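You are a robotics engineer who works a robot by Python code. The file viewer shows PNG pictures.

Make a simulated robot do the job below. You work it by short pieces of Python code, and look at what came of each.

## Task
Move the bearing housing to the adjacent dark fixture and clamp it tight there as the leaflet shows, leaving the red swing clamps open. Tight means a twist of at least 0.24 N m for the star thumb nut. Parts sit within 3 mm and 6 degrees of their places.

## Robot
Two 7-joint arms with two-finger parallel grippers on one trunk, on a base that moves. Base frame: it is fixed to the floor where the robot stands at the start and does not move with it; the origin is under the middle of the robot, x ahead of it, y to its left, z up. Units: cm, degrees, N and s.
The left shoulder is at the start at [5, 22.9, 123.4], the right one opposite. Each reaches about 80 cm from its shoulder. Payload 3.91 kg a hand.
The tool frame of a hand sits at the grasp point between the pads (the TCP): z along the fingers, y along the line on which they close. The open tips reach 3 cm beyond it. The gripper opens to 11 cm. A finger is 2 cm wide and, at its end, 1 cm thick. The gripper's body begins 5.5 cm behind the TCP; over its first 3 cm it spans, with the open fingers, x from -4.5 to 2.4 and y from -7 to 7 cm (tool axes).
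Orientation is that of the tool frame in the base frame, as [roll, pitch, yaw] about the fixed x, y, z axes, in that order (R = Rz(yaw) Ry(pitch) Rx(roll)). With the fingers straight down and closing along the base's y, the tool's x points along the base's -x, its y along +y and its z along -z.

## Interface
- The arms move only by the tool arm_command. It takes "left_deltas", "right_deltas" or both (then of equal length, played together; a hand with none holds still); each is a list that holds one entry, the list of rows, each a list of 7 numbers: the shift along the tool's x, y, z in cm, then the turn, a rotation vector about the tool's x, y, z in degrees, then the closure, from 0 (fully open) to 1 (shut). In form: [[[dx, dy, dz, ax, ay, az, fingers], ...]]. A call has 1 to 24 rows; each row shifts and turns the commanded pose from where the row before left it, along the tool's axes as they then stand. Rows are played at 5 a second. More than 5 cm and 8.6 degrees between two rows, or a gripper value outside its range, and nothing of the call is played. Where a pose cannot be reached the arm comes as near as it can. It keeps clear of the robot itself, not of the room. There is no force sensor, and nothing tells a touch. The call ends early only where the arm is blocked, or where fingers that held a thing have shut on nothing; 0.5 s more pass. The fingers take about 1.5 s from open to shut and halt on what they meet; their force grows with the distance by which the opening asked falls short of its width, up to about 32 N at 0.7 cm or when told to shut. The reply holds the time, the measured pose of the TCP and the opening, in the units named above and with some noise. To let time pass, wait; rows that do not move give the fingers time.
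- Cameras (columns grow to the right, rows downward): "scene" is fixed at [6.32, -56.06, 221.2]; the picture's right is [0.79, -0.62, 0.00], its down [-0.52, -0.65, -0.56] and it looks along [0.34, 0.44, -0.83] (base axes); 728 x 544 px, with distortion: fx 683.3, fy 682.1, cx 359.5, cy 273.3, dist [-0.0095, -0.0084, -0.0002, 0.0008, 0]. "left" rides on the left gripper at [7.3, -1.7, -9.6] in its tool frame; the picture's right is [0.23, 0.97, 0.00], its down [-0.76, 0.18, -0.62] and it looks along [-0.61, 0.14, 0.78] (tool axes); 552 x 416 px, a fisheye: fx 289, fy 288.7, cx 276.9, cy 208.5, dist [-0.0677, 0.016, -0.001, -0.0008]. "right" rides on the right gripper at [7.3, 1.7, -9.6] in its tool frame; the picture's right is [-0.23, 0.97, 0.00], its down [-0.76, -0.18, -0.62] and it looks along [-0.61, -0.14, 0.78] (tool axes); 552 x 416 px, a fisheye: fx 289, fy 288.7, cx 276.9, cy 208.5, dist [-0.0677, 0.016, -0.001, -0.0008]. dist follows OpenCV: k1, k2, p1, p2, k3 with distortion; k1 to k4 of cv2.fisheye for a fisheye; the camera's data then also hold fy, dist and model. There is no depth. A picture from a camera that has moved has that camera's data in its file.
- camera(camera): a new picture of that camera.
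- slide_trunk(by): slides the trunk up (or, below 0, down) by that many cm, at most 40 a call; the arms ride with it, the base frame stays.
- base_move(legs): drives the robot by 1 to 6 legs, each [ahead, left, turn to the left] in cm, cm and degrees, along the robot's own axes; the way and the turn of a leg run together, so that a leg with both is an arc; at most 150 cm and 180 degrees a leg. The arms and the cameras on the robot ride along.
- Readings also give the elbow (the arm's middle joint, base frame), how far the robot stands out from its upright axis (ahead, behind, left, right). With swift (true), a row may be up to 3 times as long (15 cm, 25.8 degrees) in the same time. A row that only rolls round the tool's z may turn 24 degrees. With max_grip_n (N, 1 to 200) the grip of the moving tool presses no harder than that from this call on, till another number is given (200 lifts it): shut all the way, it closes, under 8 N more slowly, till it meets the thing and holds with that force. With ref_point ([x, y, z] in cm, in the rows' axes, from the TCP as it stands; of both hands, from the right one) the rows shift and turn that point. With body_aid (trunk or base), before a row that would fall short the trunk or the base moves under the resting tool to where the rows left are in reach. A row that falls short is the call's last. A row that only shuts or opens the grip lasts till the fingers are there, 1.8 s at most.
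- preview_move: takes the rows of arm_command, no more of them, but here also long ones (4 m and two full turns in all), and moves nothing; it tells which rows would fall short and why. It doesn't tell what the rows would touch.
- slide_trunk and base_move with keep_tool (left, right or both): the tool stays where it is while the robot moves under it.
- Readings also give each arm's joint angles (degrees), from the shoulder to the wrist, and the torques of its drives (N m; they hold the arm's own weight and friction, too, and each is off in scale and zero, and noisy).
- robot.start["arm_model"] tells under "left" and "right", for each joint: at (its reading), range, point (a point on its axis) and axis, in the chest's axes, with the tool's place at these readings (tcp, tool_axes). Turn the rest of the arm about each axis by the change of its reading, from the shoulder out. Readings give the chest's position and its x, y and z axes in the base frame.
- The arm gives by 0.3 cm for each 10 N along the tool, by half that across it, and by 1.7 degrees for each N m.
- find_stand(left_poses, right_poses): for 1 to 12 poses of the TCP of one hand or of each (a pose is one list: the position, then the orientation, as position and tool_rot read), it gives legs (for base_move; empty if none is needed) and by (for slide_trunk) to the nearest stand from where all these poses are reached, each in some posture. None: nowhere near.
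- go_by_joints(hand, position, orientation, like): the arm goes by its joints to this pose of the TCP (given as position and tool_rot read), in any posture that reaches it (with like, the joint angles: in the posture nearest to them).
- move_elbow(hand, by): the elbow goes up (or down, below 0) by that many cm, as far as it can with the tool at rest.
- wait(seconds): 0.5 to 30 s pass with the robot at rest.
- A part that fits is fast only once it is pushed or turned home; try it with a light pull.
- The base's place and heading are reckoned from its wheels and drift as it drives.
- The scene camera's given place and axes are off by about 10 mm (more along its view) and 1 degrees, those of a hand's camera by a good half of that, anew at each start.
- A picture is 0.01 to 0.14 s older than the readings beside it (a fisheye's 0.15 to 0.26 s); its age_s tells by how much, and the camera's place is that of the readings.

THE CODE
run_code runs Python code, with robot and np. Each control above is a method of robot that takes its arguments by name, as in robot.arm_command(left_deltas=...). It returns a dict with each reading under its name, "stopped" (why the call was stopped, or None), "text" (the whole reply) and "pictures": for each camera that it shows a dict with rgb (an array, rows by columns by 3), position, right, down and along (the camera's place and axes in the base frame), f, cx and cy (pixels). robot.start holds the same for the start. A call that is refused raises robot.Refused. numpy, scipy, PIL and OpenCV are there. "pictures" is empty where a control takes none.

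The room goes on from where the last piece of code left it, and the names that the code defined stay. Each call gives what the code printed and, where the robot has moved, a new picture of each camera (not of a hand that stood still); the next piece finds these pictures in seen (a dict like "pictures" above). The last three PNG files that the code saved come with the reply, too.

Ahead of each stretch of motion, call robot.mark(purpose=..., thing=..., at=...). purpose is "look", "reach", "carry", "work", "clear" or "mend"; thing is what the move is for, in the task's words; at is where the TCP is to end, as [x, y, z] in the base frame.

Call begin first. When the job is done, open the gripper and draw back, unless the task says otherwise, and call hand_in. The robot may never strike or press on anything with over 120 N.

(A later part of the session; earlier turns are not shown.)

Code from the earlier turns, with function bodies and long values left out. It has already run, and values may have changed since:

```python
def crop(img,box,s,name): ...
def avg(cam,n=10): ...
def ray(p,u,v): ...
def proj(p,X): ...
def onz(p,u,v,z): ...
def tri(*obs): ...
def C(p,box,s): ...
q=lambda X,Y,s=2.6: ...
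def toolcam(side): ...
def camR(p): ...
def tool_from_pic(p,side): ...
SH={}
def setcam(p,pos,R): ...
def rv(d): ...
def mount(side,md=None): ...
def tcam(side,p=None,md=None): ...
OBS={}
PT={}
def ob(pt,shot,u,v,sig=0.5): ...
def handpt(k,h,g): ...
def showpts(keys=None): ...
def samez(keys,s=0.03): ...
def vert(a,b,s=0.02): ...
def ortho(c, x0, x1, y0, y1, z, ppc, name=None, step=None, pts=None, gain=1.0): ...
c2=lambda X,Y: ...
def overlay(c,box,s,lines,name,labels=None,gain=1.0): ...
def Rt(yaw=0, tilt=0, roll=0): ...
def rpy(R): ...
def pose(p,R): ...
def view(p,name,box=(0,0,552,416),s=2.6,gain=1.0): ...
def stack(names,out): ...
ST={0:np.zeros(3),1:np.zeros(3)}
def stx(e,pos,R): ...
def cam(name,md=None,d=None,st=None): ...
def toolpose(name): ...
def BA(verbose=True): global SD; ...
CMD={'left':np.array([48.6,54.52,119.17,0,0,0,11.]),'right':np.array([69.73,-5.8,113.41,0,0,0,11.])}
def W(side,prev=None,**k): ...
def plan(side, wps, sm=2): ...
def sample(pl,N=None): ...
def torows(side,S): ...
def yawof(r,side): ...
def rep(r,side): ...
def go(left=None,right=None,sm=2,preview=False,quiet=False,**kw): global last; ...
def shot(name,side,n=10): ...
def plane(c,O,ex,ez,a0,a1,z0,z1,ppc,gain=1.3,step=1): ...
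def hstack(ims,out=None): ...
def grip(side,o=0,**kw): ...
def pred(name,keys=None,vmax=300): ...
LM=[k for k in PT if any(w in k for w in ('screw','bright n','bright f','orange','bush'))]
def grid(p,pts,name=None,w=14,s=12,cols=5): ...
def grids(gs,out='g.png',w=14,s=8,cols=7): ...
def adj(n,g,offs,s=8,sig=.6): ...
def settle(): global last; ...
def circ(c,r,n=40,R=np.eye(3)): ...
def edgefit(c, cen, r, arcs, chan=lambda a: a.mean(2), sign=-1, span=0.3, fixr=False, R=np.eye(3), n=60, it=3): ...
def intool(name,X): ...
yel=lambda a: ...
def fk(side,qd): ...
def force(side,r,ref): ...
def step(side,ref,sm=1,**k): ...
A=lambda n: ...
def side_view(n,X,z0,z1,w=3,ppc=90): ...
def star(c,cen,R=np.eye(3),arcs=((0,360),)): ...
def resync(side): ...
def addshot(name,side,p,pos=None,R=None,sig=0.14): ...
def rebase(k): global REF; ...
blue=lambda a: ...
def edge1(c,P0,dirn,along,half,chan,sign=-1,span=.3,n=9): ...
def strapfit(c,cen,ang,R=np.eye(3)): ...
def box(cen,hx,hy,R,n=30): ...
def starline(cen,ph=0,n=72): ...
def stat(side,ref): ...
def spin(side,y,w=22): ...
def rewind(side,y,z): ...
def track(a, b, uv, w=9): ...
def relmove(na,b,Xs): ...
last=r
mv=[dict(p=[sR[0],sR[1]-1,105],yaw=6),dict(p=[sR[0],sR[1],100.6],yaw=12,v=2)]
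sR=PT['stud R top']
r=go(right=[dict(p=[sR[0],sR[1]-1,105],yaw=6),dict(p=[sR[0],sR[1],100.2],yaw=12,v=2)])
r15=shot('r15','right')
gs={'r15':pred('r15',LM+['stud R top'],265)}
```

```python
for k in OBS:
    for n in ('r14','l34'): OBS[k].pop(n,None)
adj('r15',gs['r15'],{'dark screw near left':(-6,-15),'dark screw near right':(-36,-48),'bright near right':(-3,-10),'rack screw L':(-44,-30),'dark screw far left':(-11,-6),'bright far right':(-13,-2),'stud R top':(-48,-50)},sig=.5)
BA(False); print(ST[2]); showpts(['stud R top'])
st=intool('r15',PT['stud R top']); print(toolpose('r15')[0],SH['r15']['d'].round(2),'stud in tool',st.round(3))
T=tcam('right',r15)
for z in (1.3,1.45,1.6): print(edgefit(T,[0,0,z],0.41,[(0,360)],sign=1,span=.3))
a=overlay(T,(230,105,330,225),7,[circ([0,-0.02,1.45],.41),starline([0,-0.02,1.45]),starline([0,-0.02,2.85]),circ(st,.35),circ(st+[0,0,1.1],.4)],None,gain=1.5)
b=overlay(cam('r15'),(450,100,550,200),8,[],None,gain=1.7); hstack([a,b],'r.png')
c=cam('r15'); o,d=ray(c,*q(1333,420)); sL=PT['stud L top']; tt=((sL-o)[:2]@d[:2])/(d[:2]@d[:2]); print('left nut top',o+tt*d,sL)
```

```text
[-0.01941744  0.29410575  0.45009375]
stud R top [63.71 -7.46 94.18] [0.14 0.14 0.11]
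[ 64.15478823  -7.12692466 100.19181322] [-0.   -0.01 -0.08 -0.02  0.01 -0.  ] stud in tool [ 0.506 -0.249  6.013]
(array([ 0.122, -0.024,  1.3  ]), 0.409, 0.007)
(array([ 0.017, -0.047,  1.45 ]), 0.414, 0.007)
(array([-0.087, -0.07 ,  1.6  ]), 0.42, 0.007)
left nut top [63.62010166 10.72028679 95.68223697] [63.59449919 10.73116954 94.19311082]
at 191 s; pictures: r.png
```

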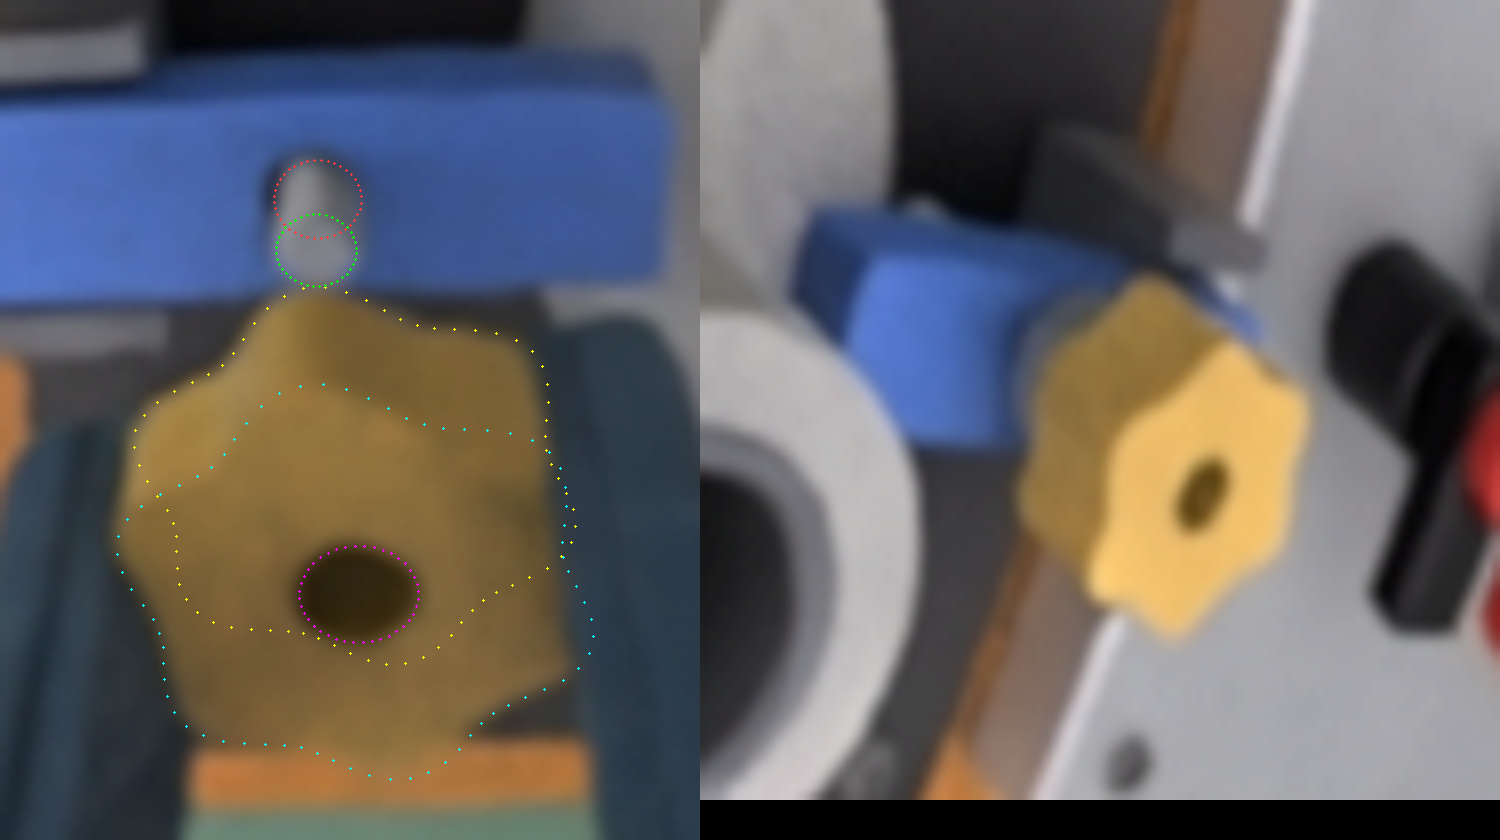

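```python
ref=last
robot.mark(purpose='work',thing='star thumb nut onto the right stud',at=[63.75,-7.4,97.35])
r=go(right=[dict(p=[63.75,-7.4,99.0],v=0.7),dict(z=97.75,v=0.45)],sm=1,quiet=True); F_=force('right',r,ref); stat('right',ref)
if F_[2]>-5:
    for z in (97.35,97.15):
        F_=step('right',ref,z=z)
        if F_[2]<-5: break
r16=shot('r16','right'); print(edgefit(tcam('right',r16),[0,0,1.45],0.41,[(0,360)],sign=1,span=.3))
```

```text
cmd [63.75 -7.4  97.75 12.  ] pos [63.91 -7.51 97.76] [-0.3  0.1  0.2] F [ 0.4  0.2 -0.4] t7 -0.14 open 2.79 j7 -151.1 
cmd [63.75 -7.4  97.35 12.  ] err [ 0.13 -0.12  0.05] [-0.3  0.1  0.2] F [ 1.8 -0.1 -4.1] t7 -0.2 open 2.8
cmd [63.75 -7.4  97.15 12.  ] err [ 0.13 -0.12  0.25] [-0.3  0.1  0.2] F [ 1.8  0.2 -8.3] t7 -0.21 open 2.8
r16 pic-cmd [array([ 0.05, -0.16,  0.38])] read-cmd [ 0.13 -0.12  0.25] rot [ 0.12 -0.09 -0.38]
(array([ 0.023, -0.028,  1.45 ]), 0.412, 0.01)
at 194 s; pictures: scene, right
```

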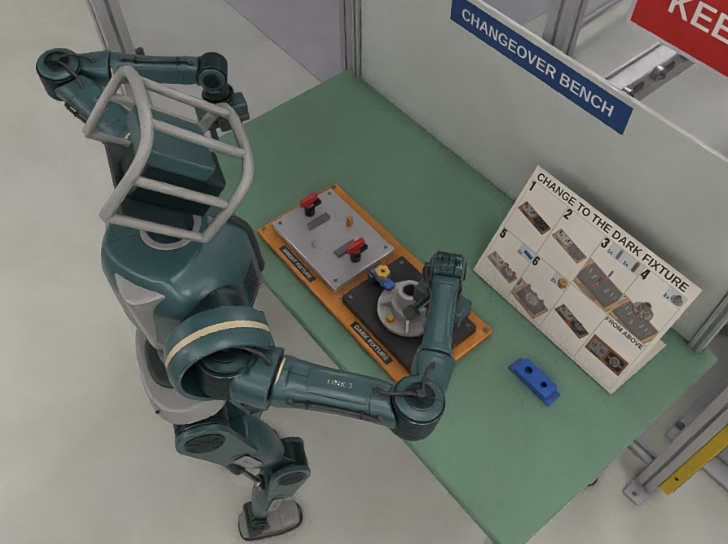

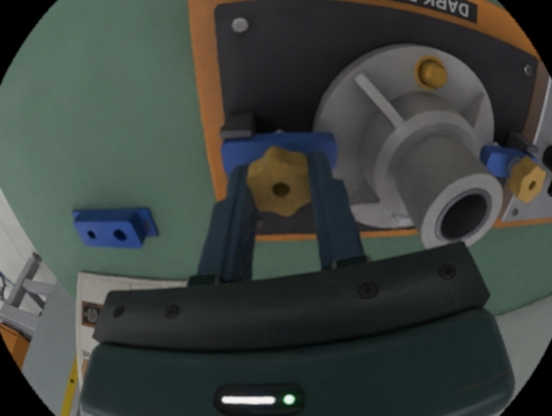

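```python
robot.mark(purpose='work',thing='screw down the right star thumb nut',at=[63.73,-7.4,97.2])
r=go(right=[dict(p=[63.73,-7.4,97.17],yaw=7,n=1),dict(yaw=-138,w=21)],sm=0,quiet=True); t=stat('right',ref)
if abs(t+.15)<0.2:
    spin('right',-288); t=stat('right',ref)
    go(right=[dict(z=97.57,v=0.3)],sm=1,quiet=True); stat('right',ref)
```

```text
cmd [  63.73   -7.4    97.17 -138.  ] pos [63.53 -7.67 97.49] [0.3 0.2 0.2] F [ 5.5  1.8 -6.4] t7 -0.09 open 2.79 j7 -2.7 
cmd [  63.73   -7.4    97.17 -288.  ] pos [63.75 -7.3  97.43] [0.4 0.1 0.1] F [ 2.  -1.8 -4.1] t7 -0.05 open 2.8 j7 145.2 
cmd [  63.73   -7.4    97.57 -288.  ] pos [63.75 -7.29 97.43] [0.2 0.1 0.1] F [-0.  -1.2  5.7] t7 -0.14 open 2.79 j7 145.5
at 199 s; pictures: scene, right
```

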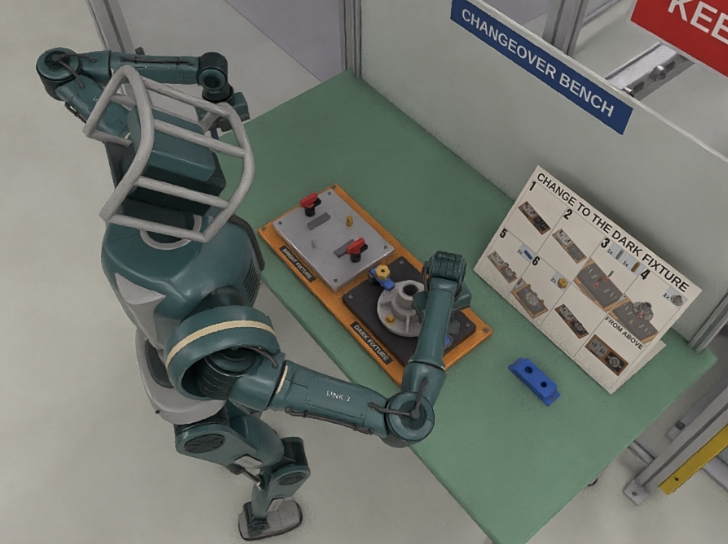

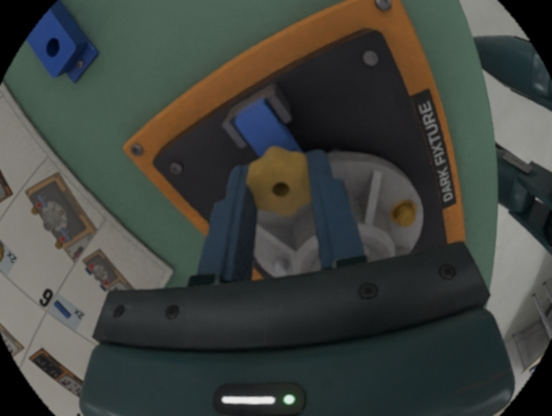

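```python
c=cam('r16'); XR=[PT['dark screw near right'],PT['dark screw near left'],PT['bright far right'],PT['rack screw L'],onz(c,431,73,92.5),onz(c,120,234,87.9)]
CMD['right'][0]+=0
def rewind(side,y,z,xy=None):
    go(**{side:[dict(z=z,n=1,**({'p':xy} if xy else {})),dict(o=4.5,n=2)]},sm=0,quiet=True)
    spin(side,y,23.5)
    grip(side,quiet=True)
def nutz():
    p=avg('right',6); e=edgefit(tcam('right',p),[0,0,1.45],0.41,[(0,360)],sign=1,span=.3); m=relmove('r16',p,XR); print('   hole',e,m[0],'nut sunk %.3f'%(-m[0][2]-(0.023-e[0][0])/0.7))
for z in (97.3,97.18):
    rewind('right',12,z,[63.69,-7.4]); stat('right',ref); nutz()
    spin('right',-288); t=stat('right',ref)
    if t>0.1: break
```

```text
cmd [63.69 -7.4  97.3  12.  ] pos [63.83 -7.56 97.28] [-0.1  0.2  0.4] F [ 0.2  0.5 -0.6] t7 -0.15 open 2.86 j7 -151.5 
   hole (array([-0.185, -0.056,  1.45 ]), 0.403, 0.009) [-0.115 -0.019 -0.228  0.187 -0.105  0.386] nut sunk -0.069
cmd [  63.69   -7.4    97.3  -288.  ] pos [63.74 -7.5  97.2 ] [-0.1 -0.1  0.1] F [-1.3  1.1  6.8] t7 -0.12 open 2.84 j7 145.6 
cmd [63.69 -7.4  97.18 12.  ] pos [63.8  -7.43 97.09] [-0.3  0.3  0.2] F [ 0.9  2.1 -0.2] t7 -0.17 open 2.82 j7 -151.2 
   hole (array([-0.245, -0.064,  1.45 ]), 0.418, 0.008) [-0.129 -0.006 -0.392  0.047 -0.113  0.127] nut sunk 0.009
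cmd [  63.69   -7.4    97.18 -288.  ] pos [63.7  -7.46 96.98] [0.  0.2 0.1] F [0.3 2.7 3. ] t7 -0.11 open 2.82 j7 145.6
at 217 s; pictures: scene, right
```

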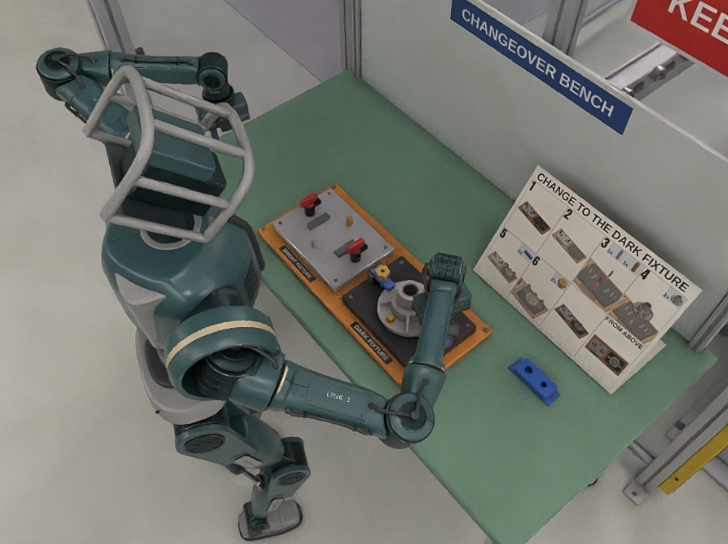

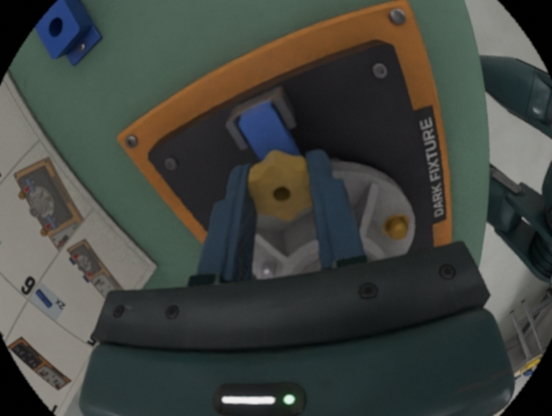

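```python
def nutz():
    p=avg('right',6); e=edgefit(tcam('right',p),[0,0,1.45],0.41,[(0,360)],sign=1,span=.3); m=relmove('r16',p,XR); dx=Rt(12)[:,0]@m[0][:3]
    print('   hole',e,m[0],'nut sunk %.3f'%(-m[0][2]-(0.023-dx-e[0][0])/0.7))
hit=False
for z,ys in ((97.1,(-168,-228,-288)),(97.0,(-38,-88,-138,-188,-238,-288))):
    rewind('right',12,z,[63.76,-7.42]); stat('right',ref); nutz()
    for y in ys:
        spin('right',y); t=stat('right',ref)
        if t>0.08: hit=True; break
    if hit: break
```

```text
cmd [63.76 -7.42 97.1  12.  ] pos [63.76 -7.48 97.06] [0.2 0.2 0. ] F [ 0.  -0.1  0.3] t7 -0.14 open 2.81 j7 -151.5 
   hole (array([-0.143, -0.057,  1.45 ]), 0.414, 0.006) [-0.042  0.025 -0.409 -0.356  0.088  0.51 ] nut sunk 0.223
cmd [  63.76   -7.42   97.1  -168.  ] pos [63.61 -7.46 96.95] [-0.2  0.2 -0.1] F [6.  0.9 2.4] t7 -0.09 open 2.81 j7 27.5 
cmd [  63.76   -7.42   97.1  -228.  ] pos [63.68 -7.39 97.  ] [ 0.2  0.2 -0. ] F [ 3.9 -0.8  2.5] t7 -0.11 open 2.81 j7 86.4 
cmd [  63.76   -7.42   97.1  -288.  ] pos [63.69 -7.38 96.97] [ 0.2  0.1 -0. ] F [ 0.3 -1.4  2.5] t7 -0.14 open 2.81 j7 145.6 
cmd [63.76 -7.42 97.   12.  ] pos [63.86 -7.48 97.01] [0.2 0.1 0.1] F [ 0.6 -0.9 -0.6] t7 -0.15 open 2.85 j7 -151.7 
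   hole (array([-0.087, -0.053,  1.45 ]), 0.415, 0.008) [-0.021  0.015 -0.478 -0.093  0.105  0.52 ] nut sunk 0.346
cmd [ 63.76  -7.42  97.   -38.  ] pos [63.77 -7.61 96.91] [0.1 0.1 0.1] F [ 1.9  1.7 -0.4] t7 -0.13 open 2.8 j7 -101.7 
cmd [ 63.76  -7.42  97.   -88.  ] pos [63.72 -7.67 96.95] [-0.2  0.2  0.1] F [2.7 3.2 1.8] t7 -0.08 open 2.8 j7 -51.8 
cmd [  63.76   -7.42   97.   -138.  ] pos [63.62 -7.55 96.96] [0.1 0.1 0.1] F [5.9 1.1 0.6] t7 -0.09 open 2.8 j7 -2.5 
cmd [  63.76   -7.42   97.   -188.  ] pos [63.56 -7.45 96.95] [0.1 0.2 0.1] F [4.5 0.5 0.5] t7 -0.12 open 2.8 j7 47.1 
cmd [  63.76   -7.42   97.   -238.  ] pos [63.62 -7.42 96.87] [0.7 0.1 0.1] F [ 5.5 -1.1  0.5] t7 0.01 open 2.8 j7 96.1 
cmd [  63.76   -7.42   97.   -288.  ] pos [63.81 -7.42 97.01] [1.4 0.4 0. ] F [ 4.   0.1 -1. ] t7 0.48 open 2.99 j7 144.3
at 239 s; pictures: scene
```

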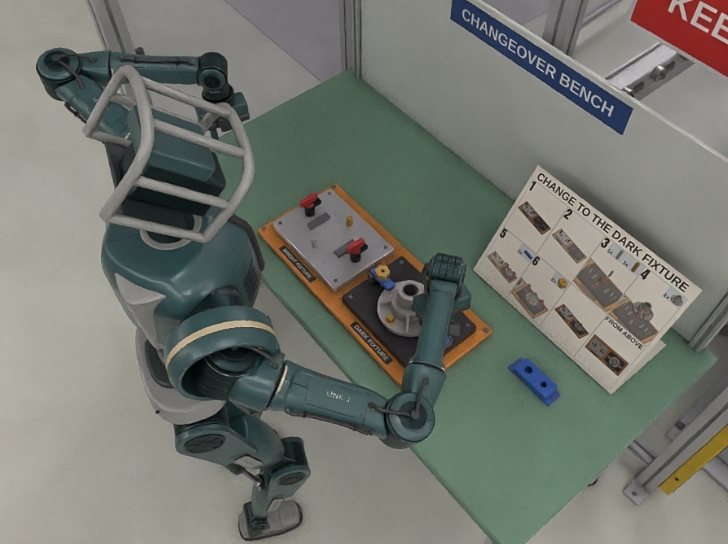

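```python
robot.mark(purpose='clear',thing='right star thumb nut',at=[60,-23,110])
go(right=[dict(o=5,n=2)],sm=0,quiet=True); stat('right',ref)
r17=shot('r17','right')
mv=[dict(z=103.5,v=3),dict(p=[60,-23,110],yaw=-280,o=10)]
go(right=mv,preview=True); r=go(right=mv); settle()
r18=shot('r18','right'); s8=avg('scene',24); addshot('s8','scene',s8)
view(s8,'s.png',(270,170,500,400),6,1.4)
a=overlay(tcam('right',r17),(200,80,380,240),4,[starline([0,-.05,1.3])],None,gain=1.5)
b=overlay(cam('r18'),(190,110,390,290),4.5,[],None,gain=1.6); hstack([a,b],'r.png')
```

```text
cmd [  63.76   -7.42   97.   -288.  ] pos [63.77 -7.45 96.93] [0.3 0.3 0. ] F [-0.9  0.6  0.4] t7 -0.13 open 5.02 j7 145.2 
r17 pic-cmd [array([-0.05, -0.04, -0.05])] read-cmd [ 0.08 -0.01 -0.08] rot [ 0.28 -0.06  0.2 ]
9 every row is in reach
right cmd [  60.  -23.  110. -280.    0.    0.   10.] err [ 0.1  -0.04 -0.24] [ 0.1  0.3 -0.1] open 10.06 
   q [82.0, 51.8, -69.2, 90.9, -94.7, 104.2, 119.1] tq [12.56, 0.7, 8.52, 1.76, 0.03, 0.0, -0.12] stop None
r18 pic-cmd [array([ 0.15, -0.03, -0.08])] read-cmd [ 0.09 -0.04 -0.27] rot [ 0.2  -0.2   0.01]
at 243 s; pictures: scene, right, s.png, r.png
```

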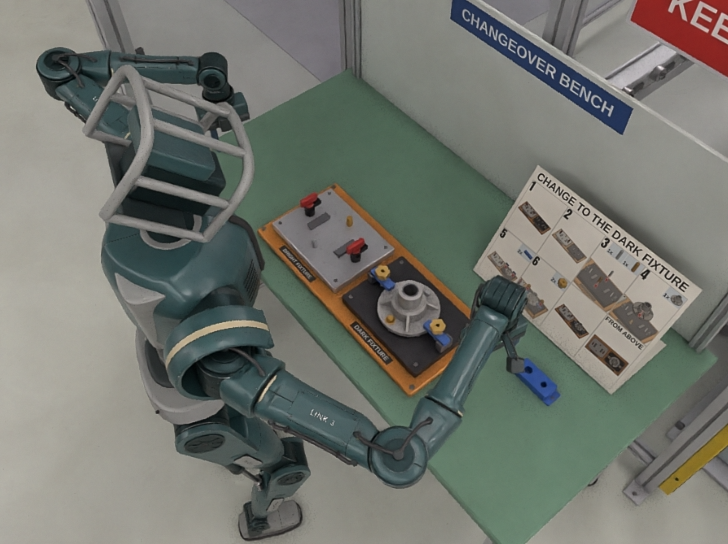

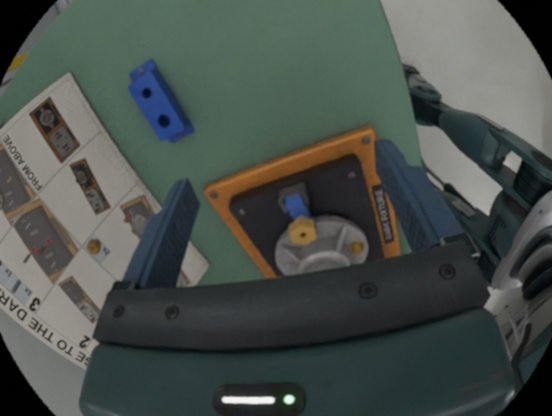

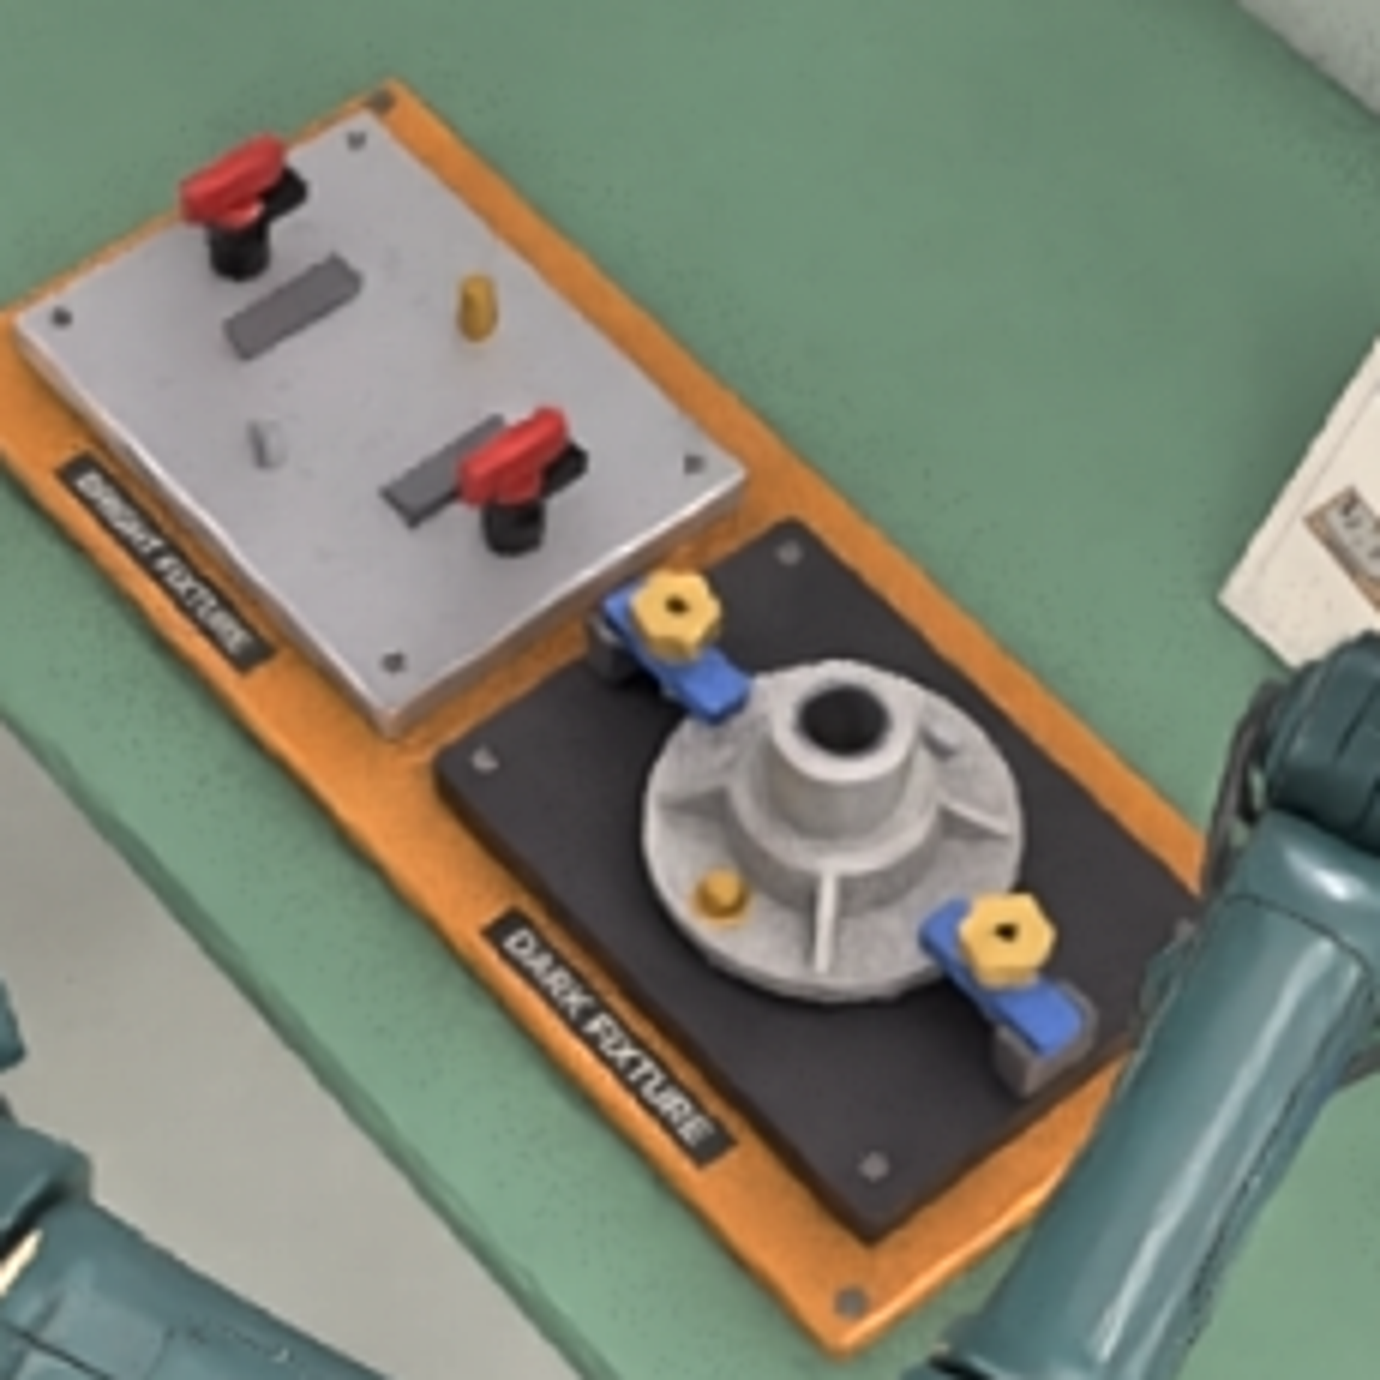

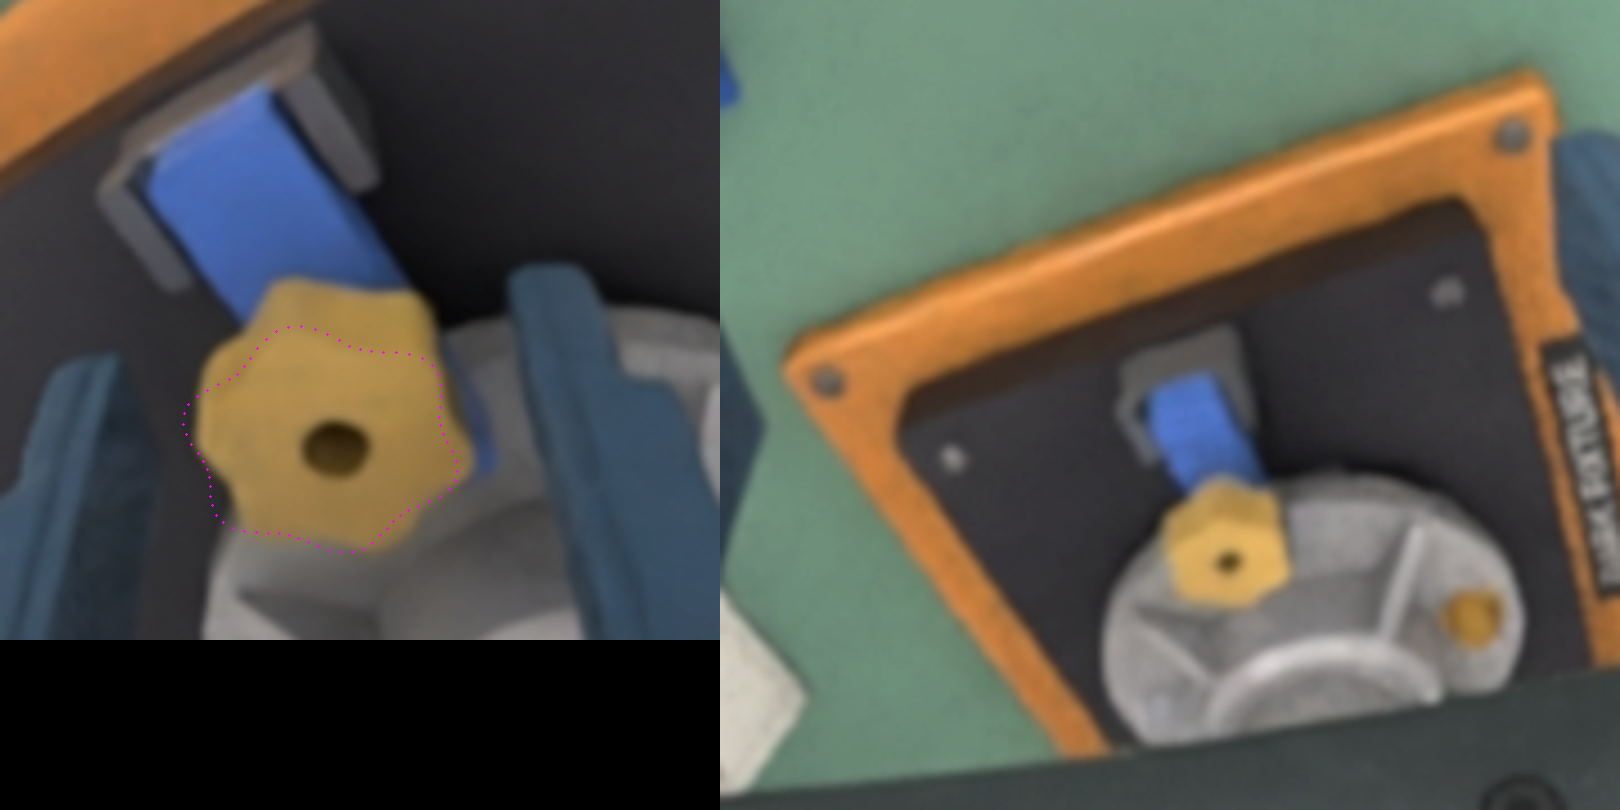

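```python
sL,sR=PT['stud L top'],PT['stud R top']; u=(sL-sR)*[1,1,0]; u/=np.linalg.norm(u); v=np.array([u[1],-u[0],0])
def strapang(n,S,rng,sg):
    c=cam(n); X=np.array([S[0],S[1],93.18]); ts=np.linspace(*rng,12)
    e=edge1(c,X+sg*v,sg*v,u,np.array(rng),lambda a:a[...,2]-a[...,0],span=.45,n=12); k=np.polyfit(ts,sg*e,1)
    print(n,'side',sg,'angle %.1f'%(-np.degrees(k[0])),'edge offset at ends',(sg*e[[0,-1]]).round(2))
strapang('r17',sR,(-3,-1.2),1); strapang('r18',sR,(-3,-0.8),1); strapang('r18',sR,(-3,-0.8),-1); strapang('r15',sR,(-3,3),1)
strapang('l32',sL,(-3,-1),-1); strapang('r15',sL,(-3,-1.2),1)
for n,S,uv in (('r18',sR,(190+(1228-720+.5)/4.5-.5,110+562.5/4.5-.5)),('s8',sR,(270+1007.5/6-.5,170+931.5/6-.5)),('s8',sL,(270+677.5/6-.5,170+606/6-.5))):
    o,d=ray(cam(n),*uv); tt=((S-o)[:2]@d[:2])/(d[:2]@d[:2]); print(n,'nut top',(o+tt*d).round(2),S.round(2))
hstack([ortho(cam('s8'),55,73,-13,16,93.18,34,None,None,gain=1.5),ortho(cam('r17'),61,66.5,-12,-6,93.18,110,None,0.5,gain=1.5)],'s.png')
```

```text
r17 side 1 angle -0.6 edge offset at ends [-0.14 -0.12]
r18 side 1 angle -2.0 edge offset at ends [0.   0.08]
r18 side -1 angle 3.7 edge offset at ends [-0.13 -0.21]
r15 side 1 angle 0.5 edge offset at ends [-0.1  -0.15]
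l32 side -1 angle 1.1 edge offset at ends [ 0.09 -0.38]
r15 side 1 angle -17.3 edge offset at ends [-0.4   0.11]
r18 nut top [63.83 -7.5  95.56] [63.71 -7.46 94.18]
s8 nut top [63.74 -7.51 95.64] [63.71 -7.46 94.18]
s8 nut top [63.66 10.68 95.6 ] [63.59 10.73 94.19]
at 243 s; pictures: s.png
```

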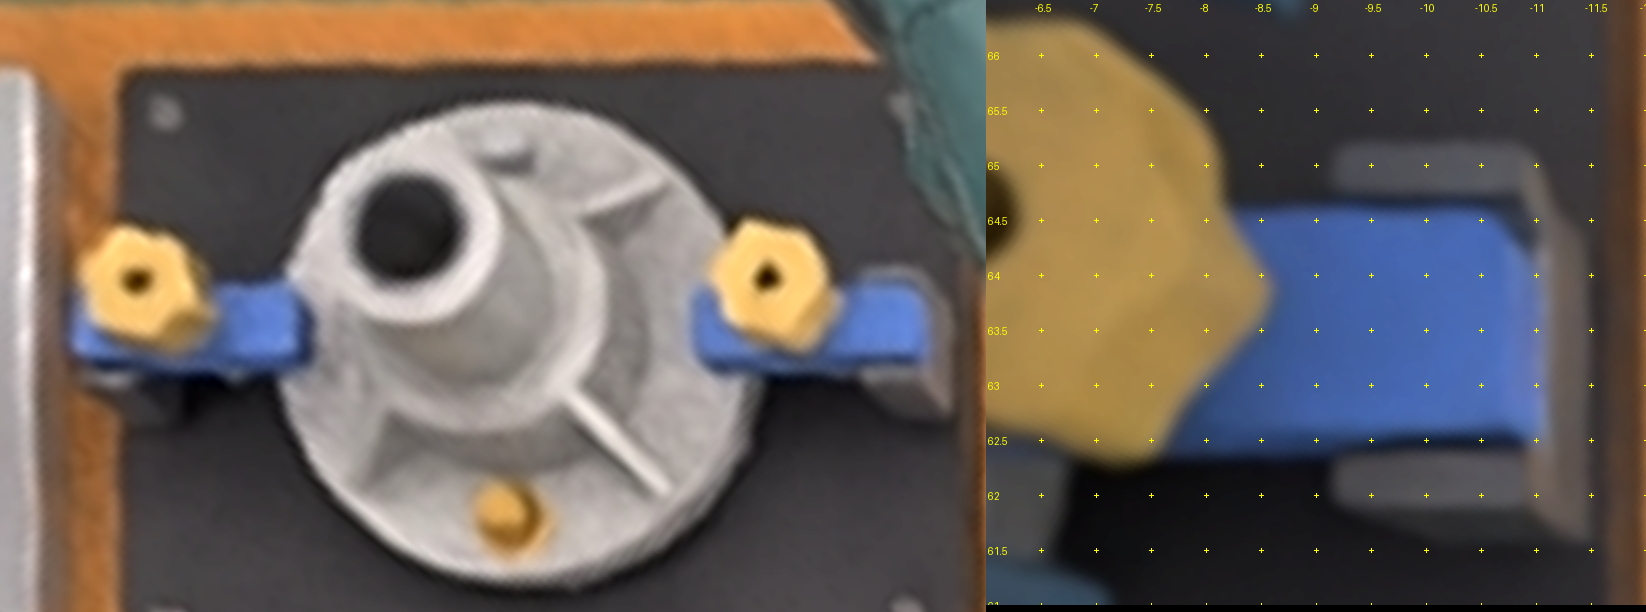

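Request:
hand_in()

```text
Handed in.
```

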